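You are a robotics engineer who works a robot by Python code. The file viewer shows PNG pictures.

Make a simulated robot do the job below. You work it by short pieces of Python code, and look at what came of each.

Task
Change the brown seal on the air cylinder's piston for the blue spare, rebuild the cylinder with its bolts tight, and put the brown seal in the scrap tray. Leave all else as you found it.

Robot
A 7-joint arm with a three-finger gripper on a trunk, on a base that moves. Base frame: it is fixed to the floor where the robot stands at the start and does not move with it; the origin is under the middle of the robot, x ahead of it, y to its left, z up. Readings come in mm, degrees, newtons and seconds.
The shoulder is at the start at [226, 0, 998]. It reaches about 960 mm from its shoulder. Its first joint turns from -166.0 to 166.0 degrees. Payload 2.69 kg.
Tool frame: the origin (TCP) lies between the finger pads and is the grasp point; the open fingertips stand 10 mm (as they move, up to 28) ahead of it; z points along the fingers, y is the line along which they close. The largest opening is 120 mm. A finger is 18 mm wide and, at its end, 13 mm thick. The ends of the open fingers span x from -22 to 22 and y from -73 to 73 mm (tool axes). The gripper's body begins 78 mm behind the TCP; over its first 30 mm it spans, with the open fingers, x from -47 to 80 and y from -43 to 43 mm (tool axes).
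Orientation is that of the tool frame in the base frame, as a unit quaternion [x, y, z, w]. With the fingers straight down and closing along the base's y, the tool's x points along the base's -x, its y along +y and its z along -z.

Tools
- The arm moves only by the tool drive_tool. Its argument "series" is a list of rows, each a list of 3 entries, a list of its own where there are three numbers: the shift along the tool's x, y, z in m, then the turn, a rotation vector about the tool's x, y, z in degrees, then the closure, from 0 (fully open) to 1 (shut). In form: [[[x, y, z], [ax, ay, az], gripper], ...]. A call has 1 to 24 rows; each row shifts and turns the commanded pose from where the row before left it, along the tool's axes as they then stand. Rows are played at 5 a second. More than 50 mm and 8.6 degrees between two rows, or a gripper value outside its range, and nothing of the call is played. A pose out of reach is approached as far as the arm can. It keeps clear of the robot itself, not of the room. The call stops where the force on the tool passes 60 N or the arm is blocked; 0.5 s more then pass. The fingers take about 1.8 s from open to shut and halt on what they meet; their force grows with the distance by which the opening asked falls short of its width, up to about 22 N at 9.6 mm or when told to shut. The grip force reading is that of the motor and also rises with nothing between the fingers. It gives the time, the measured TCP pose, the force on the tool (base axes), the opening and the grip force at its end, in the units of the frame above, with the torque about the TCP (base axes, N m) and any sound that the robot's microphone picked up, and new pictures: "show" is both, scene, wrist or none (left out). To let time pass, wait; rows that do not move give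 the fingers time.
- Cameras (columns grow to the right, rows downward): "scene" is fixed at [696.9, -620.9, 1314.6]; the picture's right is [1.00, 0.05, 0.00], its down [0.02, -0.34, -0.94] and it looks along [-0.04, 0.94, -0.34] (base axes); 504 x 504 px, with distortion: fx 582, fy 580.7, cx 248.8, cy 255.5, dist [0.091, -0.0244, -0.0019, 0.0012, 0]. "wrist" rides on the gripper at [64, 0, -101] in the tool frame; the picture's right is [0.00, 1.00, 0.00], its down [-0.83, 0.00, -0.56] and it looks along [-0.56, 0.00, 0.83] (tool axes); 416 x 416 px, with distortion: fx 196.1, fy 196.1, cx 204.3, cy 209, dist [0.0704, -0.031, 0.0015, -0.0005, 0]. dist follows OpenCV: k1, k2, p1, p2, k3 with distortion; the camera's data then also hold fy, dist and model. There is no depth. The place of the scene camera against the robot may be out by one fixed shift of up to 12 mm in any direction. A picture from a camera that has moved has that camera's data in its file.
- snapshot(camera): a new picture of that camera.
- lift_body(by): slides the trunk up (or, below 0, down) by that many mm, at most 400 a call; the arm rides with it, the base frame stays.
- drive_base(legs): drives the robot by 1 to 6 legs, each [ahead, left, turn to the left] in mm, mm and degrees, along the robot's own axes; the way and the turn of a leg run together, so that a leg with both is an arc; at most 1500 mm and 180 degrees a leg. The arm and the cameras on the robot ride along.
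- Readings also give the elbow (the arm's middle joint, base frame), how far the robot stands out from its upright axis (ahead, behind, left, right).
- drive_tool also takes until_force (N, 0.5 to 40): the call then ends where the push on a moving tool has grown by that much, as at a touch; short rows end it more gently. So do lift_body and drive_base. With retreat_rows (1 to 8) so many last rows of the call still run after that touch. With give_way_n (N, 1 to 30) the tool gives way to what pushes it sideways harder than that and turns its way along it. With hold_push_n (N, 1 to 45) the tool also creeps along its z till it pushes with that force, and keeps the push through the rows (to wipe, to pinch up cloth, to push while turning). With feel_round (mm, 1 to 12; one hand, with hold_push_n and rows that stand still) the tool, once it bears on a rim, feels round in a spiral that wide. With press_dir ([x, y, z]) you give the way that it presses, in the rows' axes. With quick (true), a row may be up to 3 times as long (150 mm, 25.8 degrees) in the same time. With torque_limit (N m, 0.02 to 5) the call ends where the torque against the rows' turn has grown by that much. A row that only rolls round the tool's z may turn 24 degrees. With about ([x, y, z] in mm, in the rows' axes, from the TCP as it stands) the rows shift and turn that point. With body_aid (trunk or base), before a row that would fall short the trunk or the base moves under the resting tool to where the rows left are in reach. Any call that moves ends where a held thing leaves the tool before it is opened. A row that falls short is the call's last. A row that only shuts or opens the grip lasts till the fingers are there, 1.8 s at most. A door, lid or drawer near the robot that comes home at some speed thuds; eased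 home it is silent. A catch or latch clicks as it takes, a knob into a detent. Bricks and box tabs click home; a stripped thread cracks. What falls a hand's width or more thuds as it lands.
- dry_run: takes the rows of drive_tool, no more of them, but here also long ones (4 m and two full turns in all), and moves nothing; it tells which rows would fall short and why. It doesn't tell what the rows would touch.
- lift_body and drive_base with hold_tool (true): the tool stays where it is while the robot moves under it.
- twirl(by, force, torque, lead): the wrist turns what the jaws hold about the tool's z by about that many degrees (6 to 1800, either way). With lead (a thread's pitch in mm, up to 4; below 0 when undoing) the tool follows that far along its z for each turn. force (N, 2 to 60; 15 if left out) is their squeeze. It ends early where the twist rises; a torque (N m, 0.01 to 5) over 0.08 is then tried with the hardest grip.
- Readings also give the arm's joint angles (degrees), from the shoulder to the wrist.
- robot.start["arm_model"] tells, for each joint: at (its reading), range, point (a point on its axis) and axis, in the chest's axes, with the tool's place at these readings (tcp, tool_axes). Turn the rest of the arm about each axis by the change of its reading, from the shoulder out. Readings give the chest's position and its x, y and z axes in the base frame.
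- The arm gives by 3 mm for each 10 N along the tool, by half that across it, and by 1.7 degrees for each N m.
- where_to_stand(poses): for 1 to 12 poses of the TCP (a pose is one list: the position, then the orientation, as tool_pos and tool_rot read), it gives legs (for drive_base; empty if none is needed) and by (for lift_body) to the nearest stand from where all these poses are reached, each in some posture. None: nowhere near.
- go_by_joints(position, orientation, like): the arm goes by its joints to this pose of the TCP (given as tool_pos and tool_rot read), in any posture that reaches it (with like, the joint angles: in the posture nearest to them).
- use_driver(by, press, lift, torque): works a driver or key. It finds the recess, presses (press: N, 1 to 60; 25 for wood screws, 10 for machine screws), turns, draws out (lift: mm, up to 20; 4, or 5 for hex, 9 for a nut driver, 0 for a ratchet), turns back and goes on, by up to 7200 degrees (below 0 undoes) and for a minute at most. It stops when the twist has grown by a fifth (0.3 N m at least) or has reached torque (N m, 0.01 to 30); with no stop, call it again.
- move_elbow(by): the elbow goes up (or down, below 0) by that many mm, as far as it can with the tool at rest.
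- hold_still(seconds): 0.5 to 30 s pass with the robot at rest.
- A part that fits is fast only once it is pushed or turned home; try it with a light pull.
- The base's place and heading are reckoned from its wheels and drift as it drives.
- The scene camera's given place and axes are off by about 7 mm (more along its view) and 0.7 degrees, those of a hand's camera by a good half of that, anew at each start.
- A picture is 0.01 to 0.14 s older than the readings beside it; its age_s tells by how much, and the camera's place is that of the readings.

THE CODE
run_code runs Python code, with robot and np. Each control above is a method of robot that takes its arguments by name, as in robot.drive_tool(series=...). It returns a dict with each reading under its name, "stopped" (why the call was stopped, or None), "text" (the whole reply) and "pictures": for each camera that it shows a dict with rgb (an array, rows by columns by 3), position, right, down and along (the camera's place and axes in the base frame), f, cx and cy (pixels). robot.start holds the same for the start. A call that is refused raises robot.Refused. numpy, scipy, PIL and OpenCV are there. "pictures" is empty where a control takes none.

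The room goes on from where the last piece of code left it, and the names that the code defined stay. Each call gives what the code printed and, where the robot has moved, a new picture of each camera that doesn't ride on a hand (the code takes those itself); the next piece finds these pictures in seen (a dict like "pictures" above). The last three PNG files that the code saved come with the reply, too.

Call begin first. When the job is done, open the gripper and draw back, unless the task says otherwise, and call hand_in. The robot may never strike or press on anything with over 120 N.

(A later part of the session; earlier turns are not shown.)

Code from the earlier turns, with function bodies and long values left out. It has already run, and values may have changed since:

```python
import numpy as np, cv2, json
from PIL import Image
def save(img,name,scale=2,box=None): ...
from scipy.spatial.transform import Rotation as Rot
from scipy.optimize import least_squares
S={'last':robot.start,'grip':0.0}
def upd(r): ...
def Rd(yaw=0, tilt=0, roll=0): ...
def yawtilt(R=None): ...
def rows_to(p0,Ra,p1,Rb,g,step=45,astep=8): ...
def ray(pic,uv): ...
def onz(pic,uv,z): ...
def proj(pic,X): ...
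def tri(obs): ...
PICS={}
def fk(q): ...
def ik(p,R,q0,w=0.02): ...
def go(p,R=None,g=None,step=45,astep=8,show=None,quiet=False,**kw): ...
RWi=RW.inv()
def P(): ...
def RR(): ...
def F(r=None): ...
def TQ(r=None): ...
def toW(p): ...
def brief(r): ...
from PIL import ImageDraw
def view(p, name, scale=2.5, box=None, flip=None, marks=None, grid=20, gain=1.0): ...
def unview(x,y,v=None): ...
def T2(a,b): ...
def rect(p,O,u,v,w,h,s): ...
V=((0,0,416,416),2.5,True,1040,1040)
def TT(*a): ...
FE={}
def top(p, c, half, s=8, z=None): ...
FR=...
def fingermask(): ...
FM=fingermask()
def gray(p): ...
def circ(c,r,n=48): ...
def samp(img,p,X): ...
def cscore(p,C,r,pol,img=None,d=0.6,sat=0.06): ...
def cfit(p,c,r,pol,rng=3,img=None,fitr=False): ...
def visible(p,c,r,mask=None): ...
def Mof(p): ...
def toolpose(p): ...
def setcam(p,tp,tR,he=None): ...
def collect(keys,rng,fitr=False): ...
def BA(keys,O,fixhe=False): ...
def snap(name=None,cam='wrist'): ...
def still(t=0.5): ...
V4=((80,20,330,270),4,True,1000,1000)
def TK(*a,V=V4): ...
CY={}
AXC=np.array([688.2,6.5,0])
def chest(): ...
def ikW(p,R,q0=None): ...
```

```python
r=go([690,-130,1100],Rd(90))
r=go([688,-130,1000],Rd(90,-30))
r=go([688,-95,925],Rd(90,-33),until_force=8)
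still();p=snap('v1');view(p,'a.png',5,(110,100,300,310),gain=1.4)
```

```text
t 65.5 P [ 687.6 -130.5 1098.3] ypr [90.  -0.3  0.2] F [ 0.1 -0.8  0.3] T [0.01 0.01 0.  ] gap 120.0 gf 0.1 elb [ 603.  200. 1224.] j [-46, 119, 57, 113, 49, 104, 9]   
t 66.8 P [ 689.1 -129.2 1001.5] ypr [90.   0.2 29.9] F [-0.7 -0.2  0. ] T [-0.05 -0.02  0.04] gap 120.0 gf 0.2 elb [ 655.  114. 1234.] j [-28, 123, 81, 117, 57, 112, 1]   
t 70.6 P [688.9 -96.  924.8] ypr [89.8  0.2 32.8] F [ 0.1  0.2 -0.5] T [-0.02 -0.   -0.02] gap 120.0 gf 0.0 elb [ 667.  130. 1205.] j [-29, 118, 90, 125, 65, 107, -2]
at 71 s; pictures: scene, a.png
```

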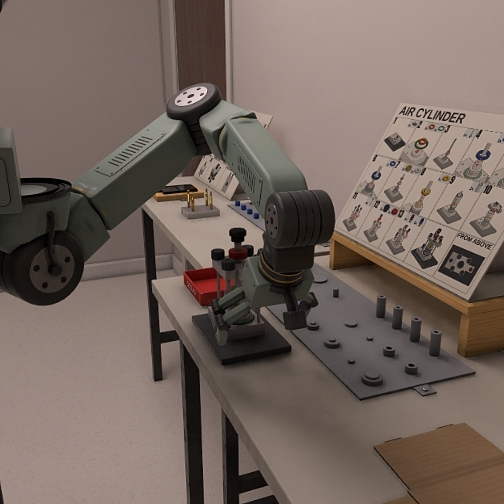

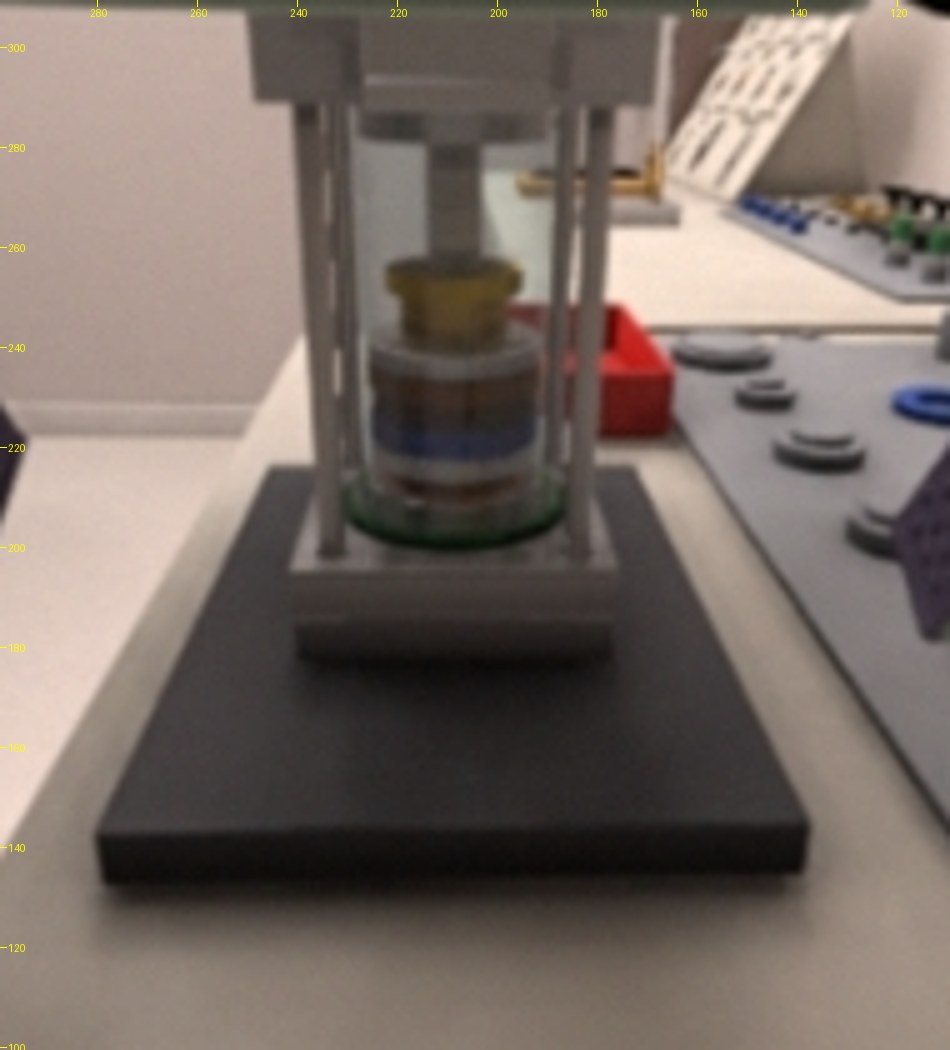

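```python
def side(p,c,half,z0,z1,s=8,off=0,gain=1.5,name=None,tick=5):
    # rectify on the vertical plane through c that faces the camera (moved toward it by off)
    d=np.array(c,float)[:2]-p['position'][:2];d/=np.linalg.norm(d)
    rgt=np.array([d[1],-d[0],0]);O=np.r_[np.array(c[:2])-d*off,z0]-rgt*half
    im=rect(p,O,rgt,np.array([0,0,1.]),2*half,z1-z0,s)
    im=Image.fromarray(np.clip(im*gain,0,255).astype(np.uint8));dr=ImageDraw.Draw(im)
    for z in range(int(np.ceil(z0/tick)*tick),int(z1),tick):
        y=(z1-z)*s;dr.line([0,y,8,y],fill='yellow');dr.text((10,y-5),str(z),fill='yellow');dr.line([im.width-8,y,im.width,y],fill='yellow')
    for x in range(-int(half/10)*10,int(half),10):
        X=(x+half)*s;dr.line([X,0,X,8],fill='yellow');dr.text((X-5,10),str(x),fill='yellow')
    if name: im.save(name)
    return im
def cat(ims,name,cols=None):
    ims=[i if isinstance(i,Image.Image) else Image.fromarray(np.clip(i,0,255).astype(np.uint8)) for i in ims]
    cols=cols or len(ims);w=max(i.width for i in ims);h=max(i.height for i in ims)
    o=Image.new('RGB',(w*cols,h*int(np.ceil(len(ims)/cols))))
    for k,i in enumerate(ims): o.paste(i,(w*(k%cols),h*(k//cols)))
    o.save(name)
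cat([side(PICS['v1'],AXC,40,860,985,8,0),side(PICS['v1'],AXC,40,860,985,8,17)],'a.png')
r=go([688,-95,990],Rd(90,-33))
still();p=snap('v2')
cat([side(p,AXC,42,950,1050,8,0,2),side(p,AXC,42,950,1050,8,26,2)],'b.png')
```

```text
t 71.9 P [687.9 -96.5 991.6] ypr [89.8 -0.  33.2] F [1.  0.8 0. ] T [-0.01  0.01  0.04] gap 120.0 gf 0.0 elb [ 648.  130. 1232.] j [-32, 123, 82, 121, 59, 113, 2]
at 72 s; pictures: scene, a.png, b.png
```

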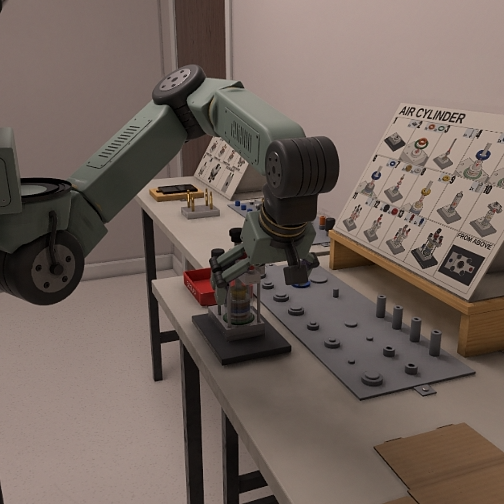

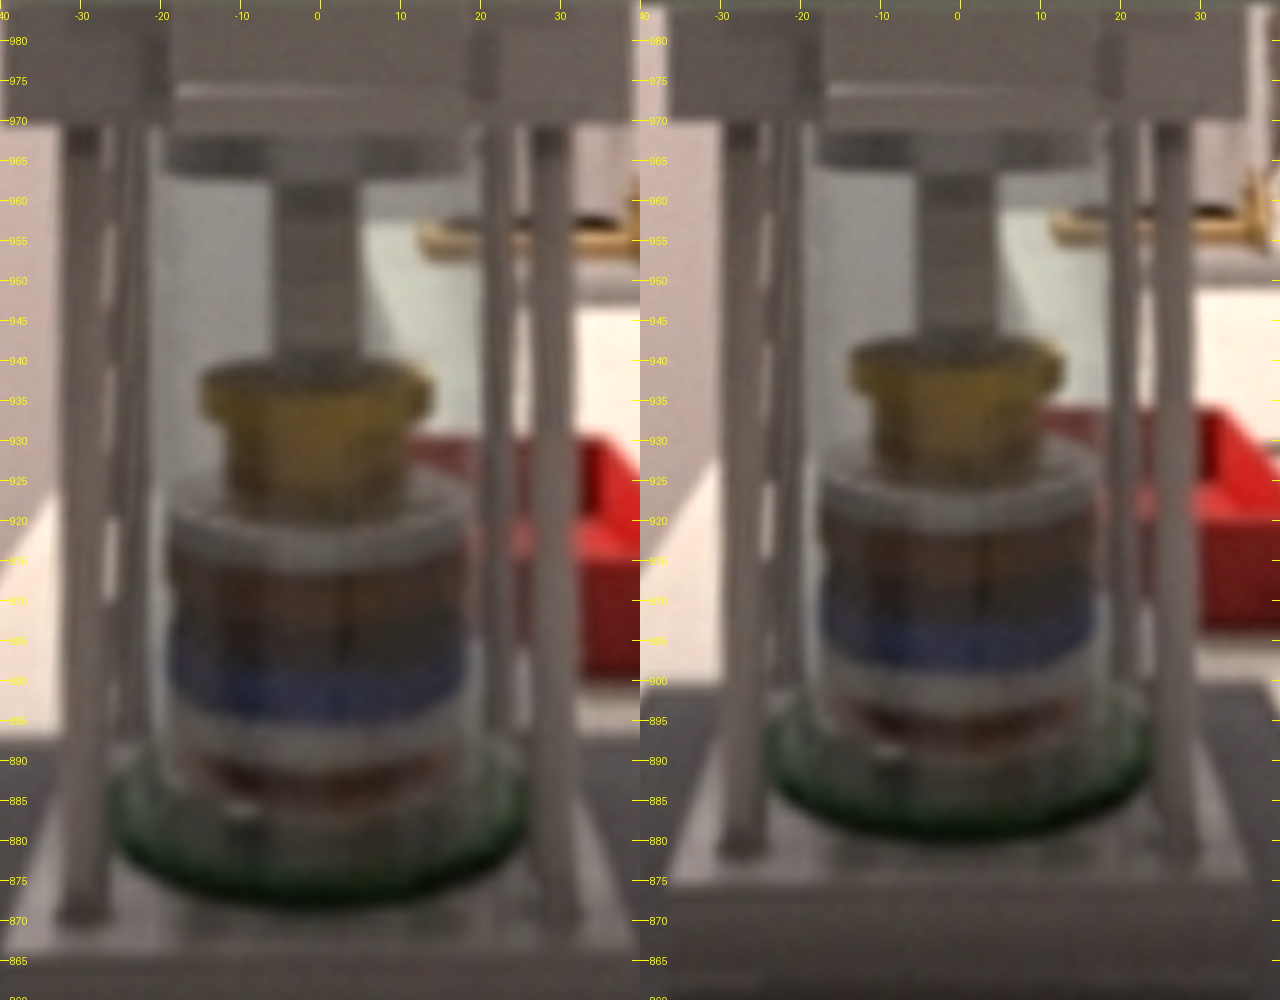

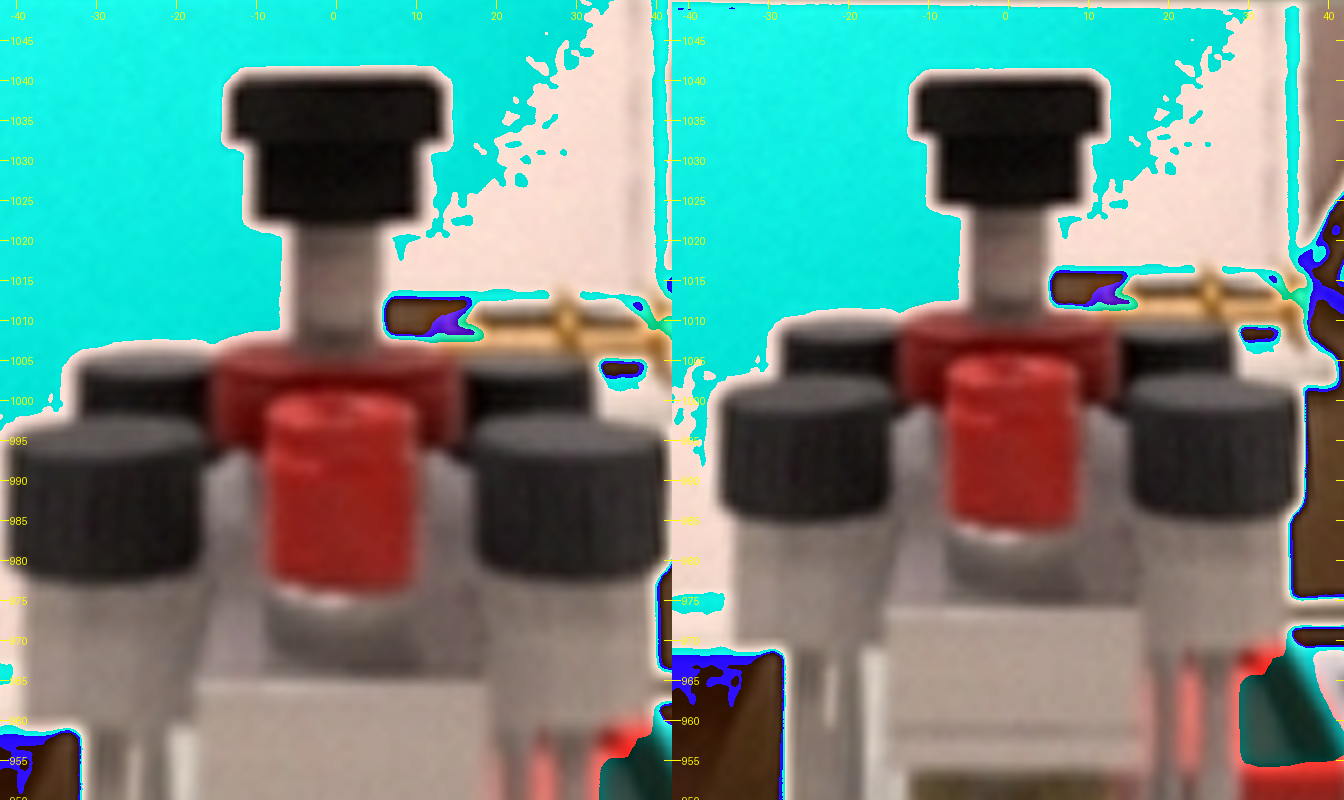

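```python
r=go([700,-150,1020],Rd(90,-10),quiet=True)
r=go([800,-120,1020],Rd(90,0),quiet=True)
r=go([880,35,960],Rd(90,0))
def grip(g,n=1,quiet=False):
    S['grip']=g
    r=upd(robot.drive_tool(series=[[[0,0,0],[0,0,0],float(g)]]*n))
    if not quiet: brief(r)
    return r
ims=[];GM=[]
for g in (0.3,0.5,0.6,0.7,0.8,0.9,1.0):
    grip(g,2,True);r=still();GM.append((g,r['finger_gap'],r['grip_force']));p=snap(f'g{g}');ims.append(view(p,None,1.6,(80,110,330,330),gain=1.5))
print(GM);cat(ims,'a.png',4)
```

```text
t 76.7 P [883.4  34.6 960.7] ypr [90.   0.1 -0.1] F [-0.3  0.7  0.3] T [0.   0.   0.02] gap 120.0 gf 0.0 elb [ 607.  264. 1129.] j [-53, 104, 79, 96, 74, 99, 45]   
[(0.3, 84.3, 0.0), (0.5, 60.0, 0.1), (0.6, 48.2, 0.0), (0.7, 36.3, 0.0), (0.8, 23.8, 0.2), (0.9, 12.1, 0.0), (1.0, 0.0, 17.6)]
at 86 s; pictures: scene, a.png
```

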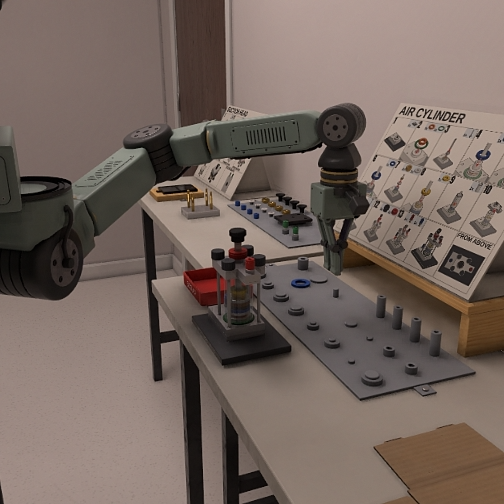

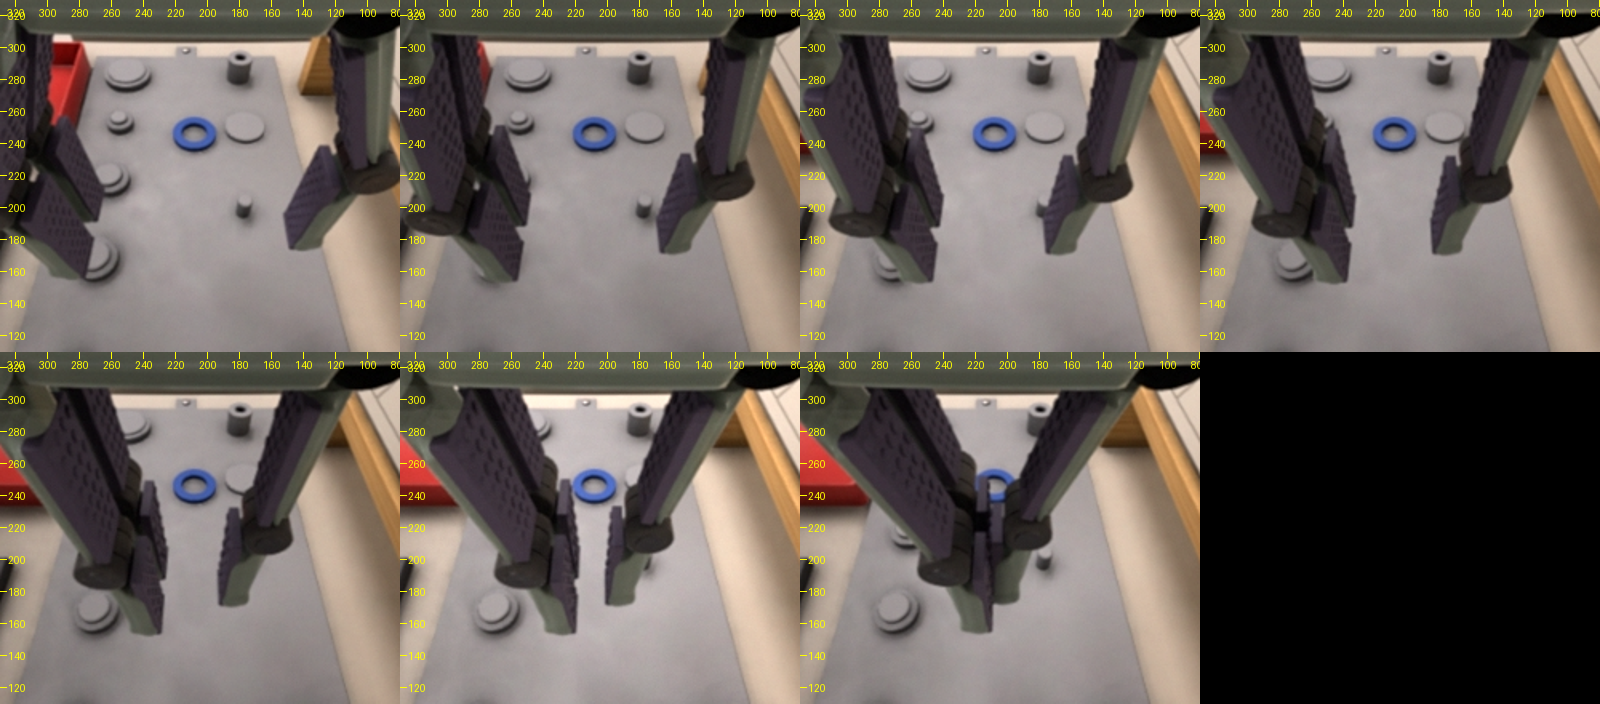

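```python
def toolcam(p=None):
    q={a:PICS['c1'][a] for a in('f','fy','cx','cy','dist')}
    return setcam(q,np.zeros(3),Rot.identity())
def boxpts(x,y,z): return np.array([[a,b,c] for a in np.linspace(*x,3) for b in np.linspace(*y,3) for c in np.linspace(*z,3)])
def mkmask(gap,held=None):
    if gap>110 and held is None: return FM
    q=toolcam();m=np.zeros((416,416),np.uint8);h=gap/2
    bs=[boxpts((-24,24),(h-1,h+17),(-20,30)),boxpts((-24,24),(h-1,h+32),(-25,0)),boxpts((-24,24),(min(h,25)-1,max(h+35,70)),(-70,-15)),
        boxpts((-11,11),(-h-17,-h+1),(-20,30)),boxpts((-11,11),(-h-32,-h+1),(-25,0)),boxpts((-11,11),(-max(h+35,60),-min(h,25)+1),(-70,-15))]
    if held is not None: bs.append(np.vstack([circ([0,0,z],held[0],16) for z in held[1:]]))
    for b in bs:
        X=b-q['position'];z=X@q['along'];uv=np.stack([q['f']*np.clip(X@q['right']/z,-3,3)+q['cx'],q['f']*np.clip(X@q['down']/z,-3,3)+q['cy']],1)
        cv2.fillConvexPoly(m,cv2.convexHull(uv.astype(np.int32)),1)
    m[300:]=1
    return cv2.dilate(m,np.ones((5,5),np.uint8))>0
OCC=set()   # stands hidden by parts
def locate(p,held=None,verbose=True,feats=None,gap=None):
    mask=mkmask(p.get('gap',120) if gap is None else gap,held);tp,tR=toolpose(p);setcam(p,tp,tR)
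    for rng in (2.5,1.0):
        O=[]
        for f,(r,pol) in FR.items():
            if f in OCC or (feats and f not in feats) or not visible(p,FE[f],r,mask): continue
            dv=FE[f]-p['position'];dist=np.linalg.norm(dv)
            if -dv[2]/dist<0.5 or dist>360: continue
            c,rr,s=cfit(p,FE[f],r,pol,rng)
            if s>0.15: O.append((f,proj(p,c)))
        if not O: break
        X=np.array([FE[f] for f,_ in O]);U=np.array([u for _,u in O]);q=dict(p)
        def res(d):
            setcam(q,tp+d[:3],Rot.from_rotvec(np.radians(d[3:]))*tR)
            return np.r_[((np.atleast_2d(proj(q,X))-U)/0.15).ravel(),d[:3]/0.55,d[3:]/0.07]
        r=least_squares(res,np.zeros(6),loss='soft_l1',f_scale=1.5);d=r.x
        setcam(p,tp+d[:3],Rot.from_rotvec(np.radians(d[3:]))*tR)
    if verbose: print('loc',p['ep'],np.round(yawtilt(p['eR']),2),'corr',p['ep']-tp,[(f,round(float(np.linalg.norm(proj(p,FE[f])-u)),2)) for f,u in O])
    return p['ep']
_snap=snap
def snap(name=None,cam='wrist'):
    p=_snap(name,cam);p['gap']=S['last']['finger_gap'];return p
def down(dz,f=3,step=10,**kw):
    return go(P()+[0,0,-dz],None,step=step,until_force=f,**kw)
grip(0.7,2,True)
r=go([870,20,895],Rd(90))
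r=down(25,3,step=2)
r=still();brief(r);p=snap('t1');locate(p)
r=go(P()+[0,0,8])
view(p,'a.png',2.5,marks=[np.array([FE[f] for f in FR])])
```

```text
t 88.3 P [868.8  19.9 891.9] ypr [90.   0.2 -0. ] F [0.6 0.6 0.1] T [-0.02  0.01  0.03] gap 36.0 gf 0.1 elb [ 611.  271. 1098.] j [-54, 100, 84, 103, 79, 93, 40]   
t 90.4 P [869.6  20.2 883.9] ypr [90.  0. -0.] F [-0.2 -0.2  0.5] T [-0.02 -0.   -0.01] gap 36.0 gf 0.0 elb [ 609.  270. 1094.] j [-54, 99, 85, 103, 80, 93, 40] STOP stopped in row 8: the force on the tool changed by as much as was asked; the commanded pose now lies on the row's line, as far along as the tool got ["stopped in row 8: the force on the tool changed by as much as was asked; the commanded pose now lies on the row's line, as far along as the tool got"]
t 90.9 P [869.6  20.2 883.9] ypr [90.   0.2 -0. ] F [0.2 0.9 0.2] T [ 0.    0.03 -0.01] gap 36.0 gf 0.1 elb [ 609.  270. 1094.] j [-54, 99, 85, 103, 80, 93, 40]   ['mean force: [-0.15, -0.56, 0.4]']
loc [869.6   19.74 884.18] [89.57  0.15  0.  ] corr [-0.36  0.01  0.38] [('E', 0.02), ('L', 0.77), ('P1', 0.22)]
t 92.0 P [869.8  20.7 891.2] ypr [90.   0.2 -0. ] F [ 0.7 -0.7 -0.3] T [-0.02 -0.05 -0.01] gap 36.0 gf 0.1 elb [ 609.  269. 1100.] j [-54, 100, 84, 103, 79, 93, 41]
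at 92 s; pictures: scene, a.png
```

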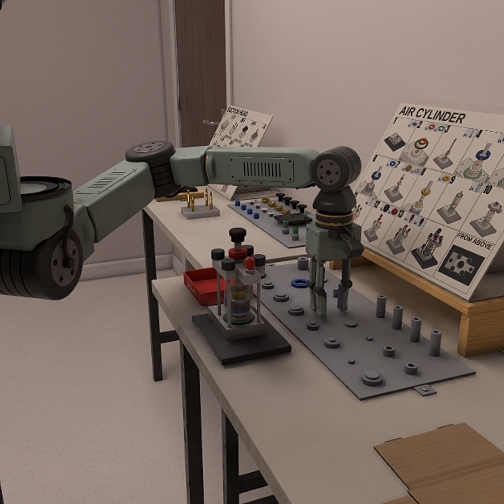

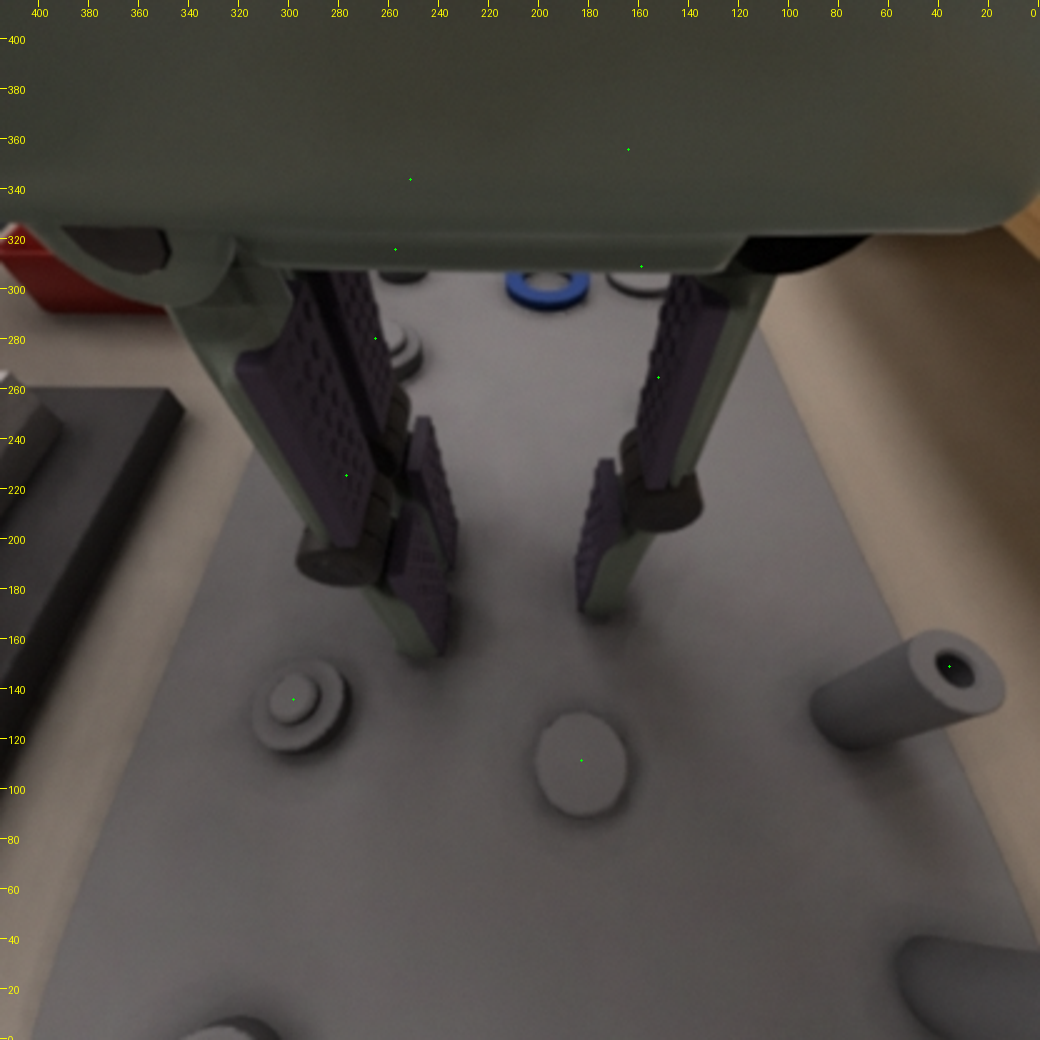

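```python
def rel(d,rot=(0,0,0),g=None,n=1,hold=0,quiet=True,**kw):
    # shift d in work-frame axes
    g=S['grip'] if g is None else g;S['grip']=g
    v=(RR().inv().apply(np.array(d,float))/1000/n).tolist()
    r=upd(robot.drive_tool(series=[[v,(np.array(rot)/n).tolist(),float(g)]]*n+[[[0,0,0],[0,0,0],float(g)]]*hold,**kw))
    if not quiet or r['stopped']: brief(r)
    return r
def MF(r):
    for k in r:
        if 'mean' in k: return RWi.apply(r[k])
    return F(r)
def brief(r):
    ex=[l for l in r['text'].split('\n') if not l.startswith(('time_s','tool_','ft_','finger_gap','grip_force','joint','elbow','trunk','robot x','stands','chest','mean force'))]
    print('t',r['time_s'],'P',np.round(P(),1),'ypr',np.round(yawtilt(),1),'F',np.round(MF(r),1),'T',np.round(TQ(),2),'gap',r['finger_gap'],'gf',r['grip_force'],'elb',np.round(RWi.apply(r['elbow'])),'j',np.round(r['joint angles']).astype(int).tolist(),'STOP' if r['stopped'] else '',ex or '')
r=still();print(r.keys())
def featpos(p,fs):
    # apparent place of features in the tool frame, scaled to their known depth
    out=[]
    for f in fs:
        c,_,_=cfit(p,FE[f],*FR[f],2.5);out.append(c)
    return np.array(out)
for i in range(14):
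    r=rel([0,0,-1],hold=3);p=snap();locate(p,verbose=False)
    print(i,P(),p['ep'],MF(r))
    if MF(r)[2]>5:break
r=rel([0,0,10],quiet=False)
```

```text
dict_keys(['stopped', 'text', 'time_s', 'tool_pos', 'tool_rot', 'ft_force', 'mean force', 'ft_torque', 'finger_gap', 'grip_force', 'joint angles', 'elbow', 'trunk travel left (down, up)', 'robot x, y, heading', 'stands out', 'chest position', 'chest axes', 'pictures'])
0 [869.32  21.54 890.1 ] [869.88  20.73 891.14] [-0.03 -0.26 -0.18]
1 [870.33  22.63 889.5 ] [869.89  20.69 890.09] [ 0.09  0.16 -0.16]
2 [869.53  21.78 888.  ] [869.97  20.62 888.94] [-0.06  0.18 -0.21]
3 [868.85  20.44 888.7 ] [869.83  20.55 888.17] [0.46 0.06 0.07]
4 [868.57  20.01 888.3 ] [869.6   20.22 887.66] [-0.16 -0.15  0.02]
5 [869.26  19.61 885.6 ] [869.32  19.34 886.37] [-0.02 -0.13  0.04]
6 [868.95  19.64 884.5 ] [869.39  19.44 885.18] [-0.46  0.29  0.07]
7 [867.75  20.9  884.3 ] [869.36  19.33 884.28] [-0.09  0.06  0.14]
8 [867.95  21.37 884.2 ] [869.53  19.81 884.16] [-0.13 -0.89  2.49]
9 [867.95  21.37 884.1 ] [869.49  19.82 884.07] [ 0.64 -0.26  4.63]
10 [867.95  21.37 884.1 ] [869.51  19.81 884.1 ] [ 0.18 -0.15  6.78]
t 103.0 P [869.9  21.3 891. ] ypr [90.   0.1 -0.1] F [-0.6 -0.3 -0.5] T [0.03 0.01 0.03] gap 36.0 gf 0.0 elb [ 608.  273. 1098.] j [-54, 100, 84, 103, 79, 93, 41]
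at 103 s; pictures: scene
```

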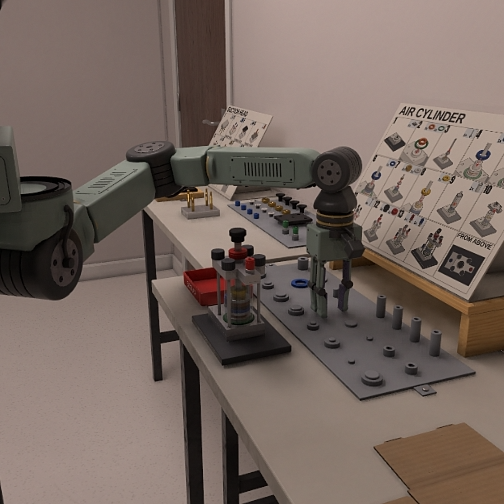

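```python
print(tri([(PICS['m1'],unview(826,895,V)),(PICS['c4'],(415-22,415-(721-416))),(PICS['c1'],(415-(813-416),415-387))]))
ims=[]
for k in ['m1','c0','c1','c2','c6','c7']:
    ims.append(top(PICS[k],[785,-235,850],15,8)*1.5)
cat(ims,'a.png',6)
r=go([870,20,960],Rd(90),quiet=True);grip(0,2,True)
for i,(pos,y) in enumerate([([870,90,930],90),([860,170,930],90),([870,190,930],0),([870,190,930],180),([870,120,930],180),([880,120,930],0)]):
    r=go(pos,Rd(y),quiet=True);r=still();brief(r);snap(f'd{i}')
cat([view(PICS[f'd{i}'],None,1.2,(0,0,416,320),gain=1.3) for i in range(6)],'b.png',3)
```

```text
(array([ 784.62, -235.14,  846.72]), [[0.1, 0.2], [0.7, -0.2], [0.6, -0.1]])
t 106.8 P [871.7  89.3 931.1] ypr [89.8 -0.1  0.2] F [-0.3  0.3 -0.3] T [-0.01  0.02  0.03] gap 120.2 gf 0.1 elb [ 578.  291. 1112.] j [-60, 102, 81, 99, 77, 97, 50]  
t 108.2 P [857.7 168.4 928.9] ypr [89.7  0.1 -0.4] F [-0.2  0.1  0.3] T [-0.01  0.01  0.02] gap 120.2 gf 0.1 elb [ 530.  318. 1106.] j [-68, 100, 80, 98, 78, 98, 60]  
t 111.4 P [870.  191.9 930.6] ypr [0.5 0.1 0.1] F [-0.  -0.   0.1] T [ 0.   -0.02  0.02] gap 120.2 gf 0.0 elb [ 541.  318. 1092.] j [-68, 98, 79, 93, 81, 101, 153]  
t 117.1 P [869.9 189.8 930.4] ypr [180.   -0.2   0.2] F [-0.1  0.  -0.1] T [-0.06 -0.02  0.01] gap 120.2 gf 0.1 elb [ 528.  308. 1154.] j [-69, 110, 90, 93, 70, 90, -24]  
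t 118.4 P [870.5 122.1 931.6] ypr [180.    0.2  -0. ] F [-0.2 -0.2  0.3] T [ 0.03  0.03 -0.01] gap 120.2 gf 0.2 elb [ 549.  294. 1152.] j [-64, 108, 87, 98, 72, 90, -34]  
t 123.8 P [880.5 117.1 928.3] ypr [-0.  -0.2 -0.2] F [-0.   0.1  0.2] T [0. 0. 0.] gap 120.2 gf 0.1 elb [ 574.  297. 1097.] j [-61, 98, 79, 96, 80, 100, 144]
at 124 s; pictures: scene, a.png, b.png
```

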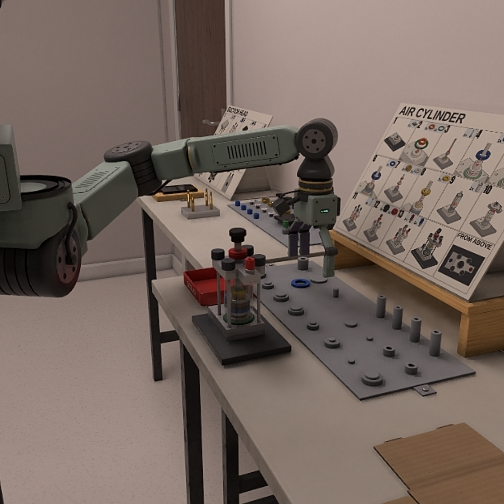

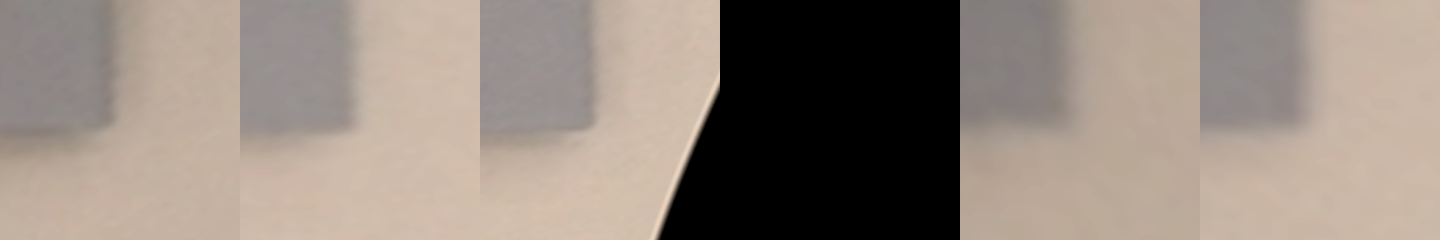

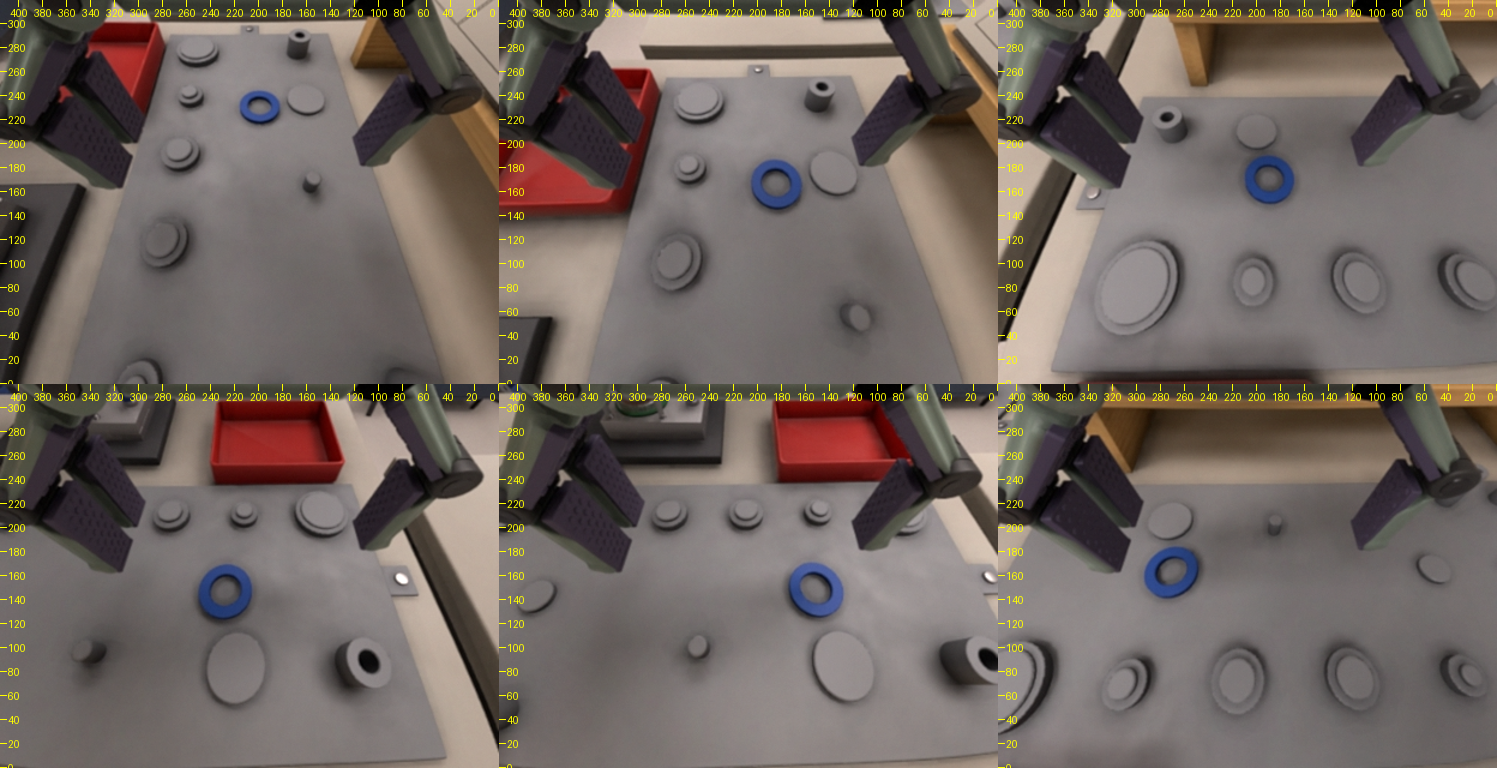

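```python
ims=[]
for k,gap in(('g0.5',60),('g0.7',36)):
    p=dict(PICS[k]);
    for dz in (0,-6.2):
        q=toolcam();q['rgb']=p['rgb'];q['position']=q['position']+[0,0,dz]
        h=gap/2
        pts=np.array([[x,h,28] for x in(22,4,-4,-22)]+[[x,-h,28] for x in(9,-9)]+[[9,-h-13,28],[22,h+13,28]])
        ims.append(view(q,None,5,(140,140,280,220),gain=2.0,marks=[pts]))
cat(ims,'a.png',2)
```

```text
at 124 s; pictures: a.png
```

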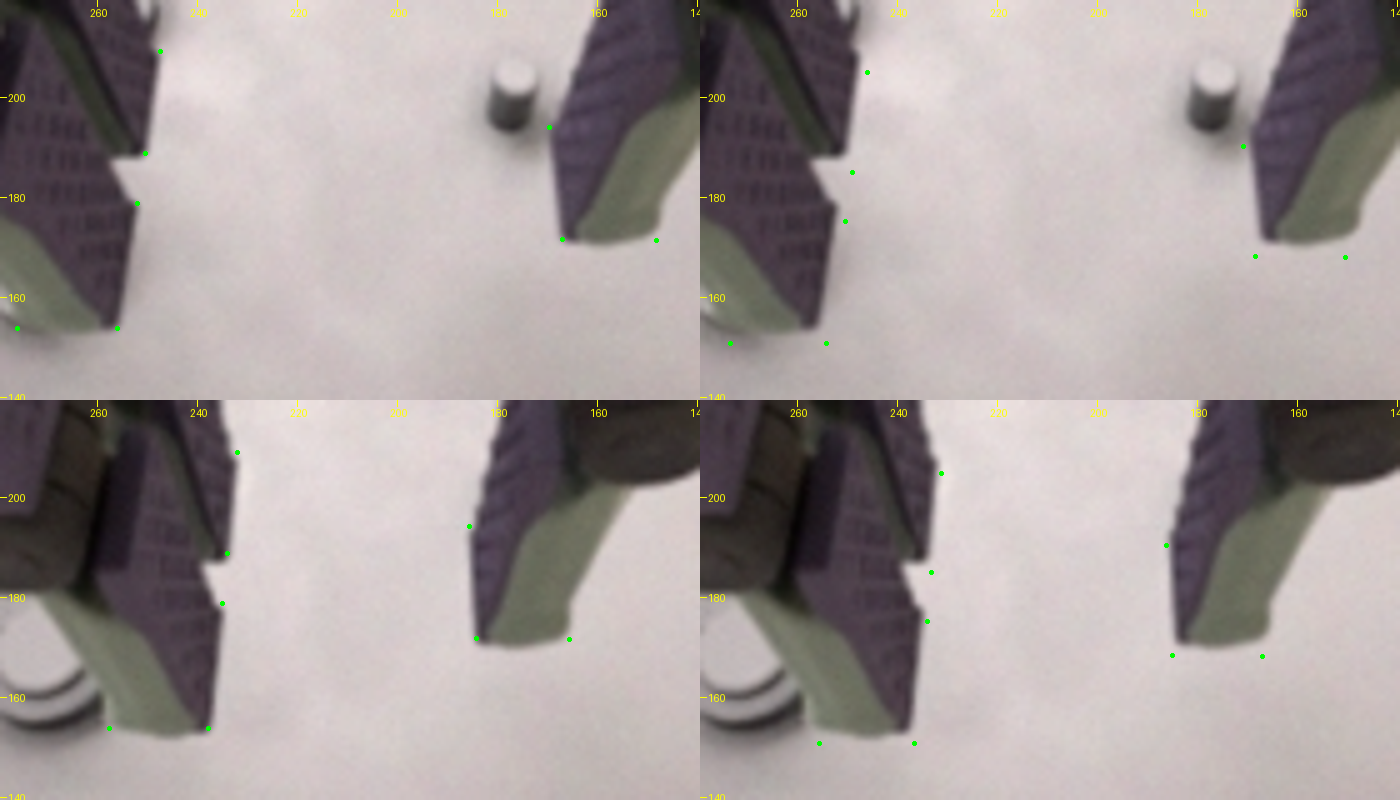

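```python
def probe(n=12,st=-0.7,fmax=4,pr=True):
    for i in range(n):
        r=rel([0,0,st],hold=3)
        if pr: print('  ',P(),MF(r),TQ())
        if MF(r)[2]>fmax:break
    return r
r=go([880,60,940],Rd(90),g=0.7,quiet=True);grip(0.7,2,True)
# single finger over disc L
r=go([886.2-24.5,-26.7,905],Rd(90));r=go([886.2-24.5,-26.7,892],Rd(90));
r=probe();p=snap('t2');locate(p);q=snap('t2s','scene')
r=rel([0,0,15]);r=go([870,30,905],Rd(90),quiet=True);r=go([870,30,888],Rd(90));r=probe();p3=snap('t3');locate(p3);q3=snap('t3s','scene');r=rel([0,0,20])
cat([view(q,None,8,(300,280,380,340),gain=1.5),view(q3,None,8,(300,280,380,340),gain=1.5),view(p,None,4,(130,110,290,230),gain=2.0),view(p3,None,4,(130,110,290,230),gain=2.0)],'a.png',2)
```

```text
t 128.0 P [861.8 -28.7 903.1] ypr [90.3  0.2  0.1] F [ 0.1 -0.6 -0.2] T [-0.02  0.02 -0.02] gap 36.3 gf 0.0 elb [ 626.  244. 1133.] j [-50, 105, 87, 104, 75, 90, 35]  
t 128.7 P [862.1 -25.  892.3] ypr [89.8 -0.2 -0.4] F [0.1 0.9 0.6] T [-0.03 -0.04 -0.02] gap 36.3 gf 0.1 elb [ 624.  250. 1125.] j [-50, 104, 88, 104, 75, 89, 36]  
   [861.92 -25.07 892.1 ] [ 0.4  -0.03 -0.1 ] [ 0.01 -0.05 -0.01]
   [860.35 -24.95 891.6 ] [-0.33  0.26 -0.31] [ 0.04 -0.02 -0.02]
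   [860.35 -24.95 891.7 ] [-0.12 -0.09  0.21] [0.01 0.05 0.01]
   [861.33 -24.93 890.1 ] [-0.08 -0.08  0.16] [-0.   -0.01  0.  ]
   [862.12 -24.61 889.6 ] [-0.04 -0.15 -0.11] [ 0.02 -0.01  0.  ]
   [861.38 -24.3  889.2 ] [-0.08 -0.01 -0.09] [0.03 0.01 0.  ]
   [861.59 -24.82 888.1 ] [-0.    0.12  0.97] [ 0.05 -0.02  0.02]
   [861.59 -24.82 888.1 ] [-0.31 -0.02  1.14] [-0.01 -0.03 -0.03]
   [861.59 -24.82 888.1 ] [-0.48  0.18  2.67] [ 0.02 -0.08 -0.04]
   [861.59 -24.82 888.  ] [-0.34  0.18  4.57] [ 0.03 -0.12 -0.02]
loc [862.45 -25.34 888.79] [89.78  0.07 -0.18] corr [ 0.14 -0.26  0.73] [('F', 0.1), ('M', 0.22), ('P2', 0.2)]
t 139.8 P [869.6  29.6 887.4] ypr [90.   0.   0.2] F [-0.4  0.8 -0.8] T [-0.04 -0.01 -0.01] gap 36.3 gf 0.0 elb [ 605.  272. 1118.] j [-55, 103, 88, 103, 77, 89, 43]  
   [869.78  29.28 887.2 ] [-0.06 -0.03  0.41] [-0.01 -0.04  0.02]
   [869.43  29.97 884.8 ] [ 0.07  0.1  -0.44] [ 0.02 -0.02  0.02]
   [869.58  30.34 885.3 ] [0.48 0.11 0.27] [ 0.03 -0.01  0.  ]
   [868.61  30.1  885.5 ] [0.05 0.56 0.07] [0. 0. 0.]
   [868.61  30.1  885.5 ] [ 0.3  -0.06 -0.03] [-0.01  0.   -0.01]
   [870.3   31.01 883.3 ] [-0.11 -0.11 -0.02] [ 0.01 -0.   -0.03]
   [870.3   31.01 883.2 ] [ 0.19 -0.16  1.54] [-0.02  0.03  0.02]
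   [870.3   31.01 883.2 ] [0.32 0.17 2.18] [-0.02  0.02 -0.04]
   [870.3   31.01 883.1 ] [0.75 0.26 4.74] [-0.05  0.03 -0.02]
loc [870.09  29.77 884.07] [89.59 -0.02  0.12] corr [-0.14 -0.32 -0.2 ] [('E', 0.02), ('L', 0.52), ('P1', 0.24)]
at 149 s; pictures: scene, a.png
```

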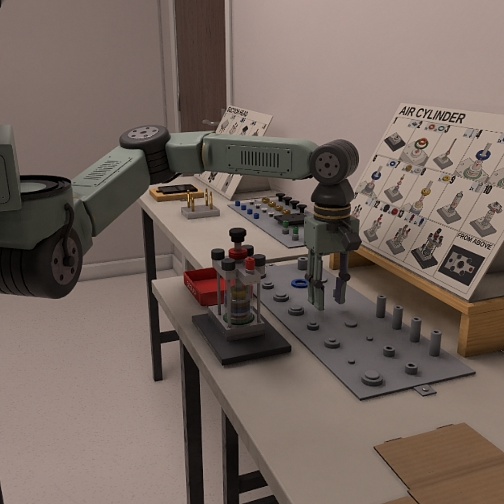

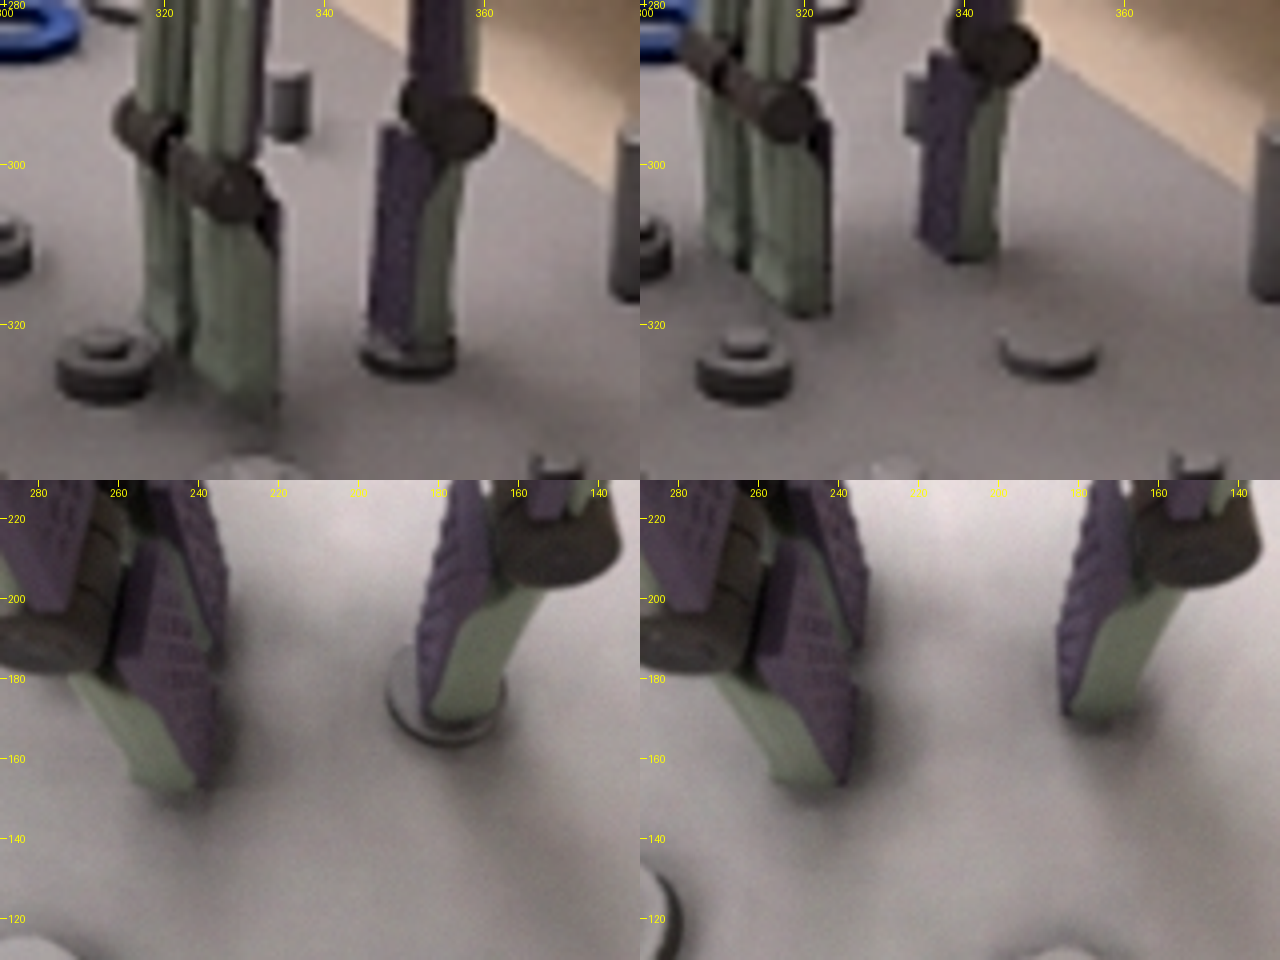

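```python
keys=['m1','m2','m3']+[f'c{i}' for i in range(8)]+[f'd{i}' for i in range(6)]
FR['I']=(5.5,-1)
O,rad=collect(keys,2.5,True)
for f in rad: FR[f]=(float(np.median(rad[f])),FR[f][1])
O,rad=collect(keys,2.0);BA(keys,O)
O,rad=collect(keys,1.2);BA(keys,O)
for f in sorted(FE): print(f,FE[f],FR.get(f),len(rad.get(f,[])))
s0=toW(robot.start['pictures']['scene'])
Z=((170,200,480,420),4,False,1240,880)
pp={'P1':(846,386),'P2':(912,430),'P3':(985,476),'P4':(1065,528),'N':(875,593),'O':(964,661),'H':(808,700),'G':(725,642),'F':(649,558),'E':(572,492),'D':(504,432),'C':(444,380),'K':(663,358),'I':(531,234),'L':(723,492),'M':(798,550),'J':(595,317)}
X=np.array([FE[k] for k in pp]+[CY['knob'],CY['bNR'],CY['bNL'],CY['bFR'],CY['fit'],CY['plateFR']]);U=np.array([unview(*v,Z) for v in list(pp.values())+[(270,120),(233,242),(190,204),(357,225),(319,235),(484,584)]])
def scam(d):
    q=dict(s0);q['position']=s0['position']+d[:3];q['right'],q['down'],q['along']=(Rot.from_rotvec(np.radians(d[3:]))*Mof(s0)).as_matrix().T;return q
r=least_squares(lambda d:np.r_[(proj(scam(d),X)-U).ravel()/0.3,d[:3]/15],np.zeros(6),loss='soft_l1');print(r.x,np.round(r.fun*.3,1))
q=scam(r.x);S['SC']={k:q[k] for k in('position','right','down','along')}
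ims=[]
for k in('t2','t3'):
    q=PICS[k+'s'];q.update(S['SC']);p=PICS[k]
    for zt in(29.5,34.3):
        pts=p['ep']+p['eR'].apply([[22,18,zt],[22,31,zt],[9,-18,zt],[9,-31,zt],[-9,-18,zt]])
        ims.append(view(q,None,10,(305,295,365,340),gain=1.5,marks=[pts]))
cat(ims,'a.png',2)
```

```text
n 158 rms 0.12520212731911468 med 0.0671629205983777 he [  64.13   -2.94 -100.31] [-33.91  -0.52  89.8 ] sd [0.21 0.21 3.01 0.04 0.05 0.07] pose sd [0.36 0.37 0.42 0.02 0.02 0.04]
n 158 rms 0.1226412779296251 med 0.0681353592453604 he [  64.14   -2.95 -100.29] [-33.91  -0.52  89.8 ] sd [0.22 0.21 3.01 0.04 0.05 0.07] pose sd [0.35 0.37 0.43 0.02 0.02 0.04]
A [811.59 256.16 856.65] (22.9, 1) 4
B [813.36 186.13 861.38] (6.775, 1) 8
C [814.75 121.34 861.54] (9.8, 1) 9
D [816.47  53.5  861.51] (9.9, 1) 10
E [818.14 -14.26 861.36] (4.824999999999999, 1) 11
F [819.67 -82.14 861.44] (4.725, 1) 10
G [ 821.15 -143.12  853.93] (4.625, 1) 10
H [ 822.45 -200.    861.3 ] (10.0, 1) 5
I [926.19 258.36 874.75] (4.85, -1) 3
J [928.06 183.79 854.29] (17.875, 1) 6
K [920.21  93.85 866.9 ] (4.800000000000001, 1) 9
L [886.31 -26.79 854.12] (10.4, 1) 13
M [887.69 -86.64 853.87] (4.6, 1) 10
N [ 889.09 -141.6   861.99] (3.9999999999999996, -1) 10
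O [ 890.49 -198.7   861.81] (4.05, -1) 8
P1 [952.84 -14.99 890.06] (2.4, -1) 8
P2 [954.06 -65.05 890.28] (2.75, -1) 9
P3 [ 955.33 -114.92  890.21] (2.8999999999999995, -1) 8
P4 [ 956.48 -164.81  890.28] (2.8, -1) 7
blue [880.06 173.47 855.15] None 0
[ 0.2  -1.89 -2.83  0.53  0.31  0.2 ] [-0.1  0.3 -0.  -0.1 -0.1  0.  -0.2 -0.2  0.3  0.1  0.3  0.3 -0.1 -0.5  0.   0.2 -0.2 -0.1 -0.  -0.4  0.  -0.3 -0.2 -0.6  0.  -0.1  0.2  0.6  0.2
  0.2  0.1  0.5 -0.2 -0.1 -0.2 -0.1  0.1  0.4  0.2 -0.  -0.8  0.6  0.  -1.   0.3  0.   0.  -0.  -0.1]
at 149 s; pictures: a.png
```

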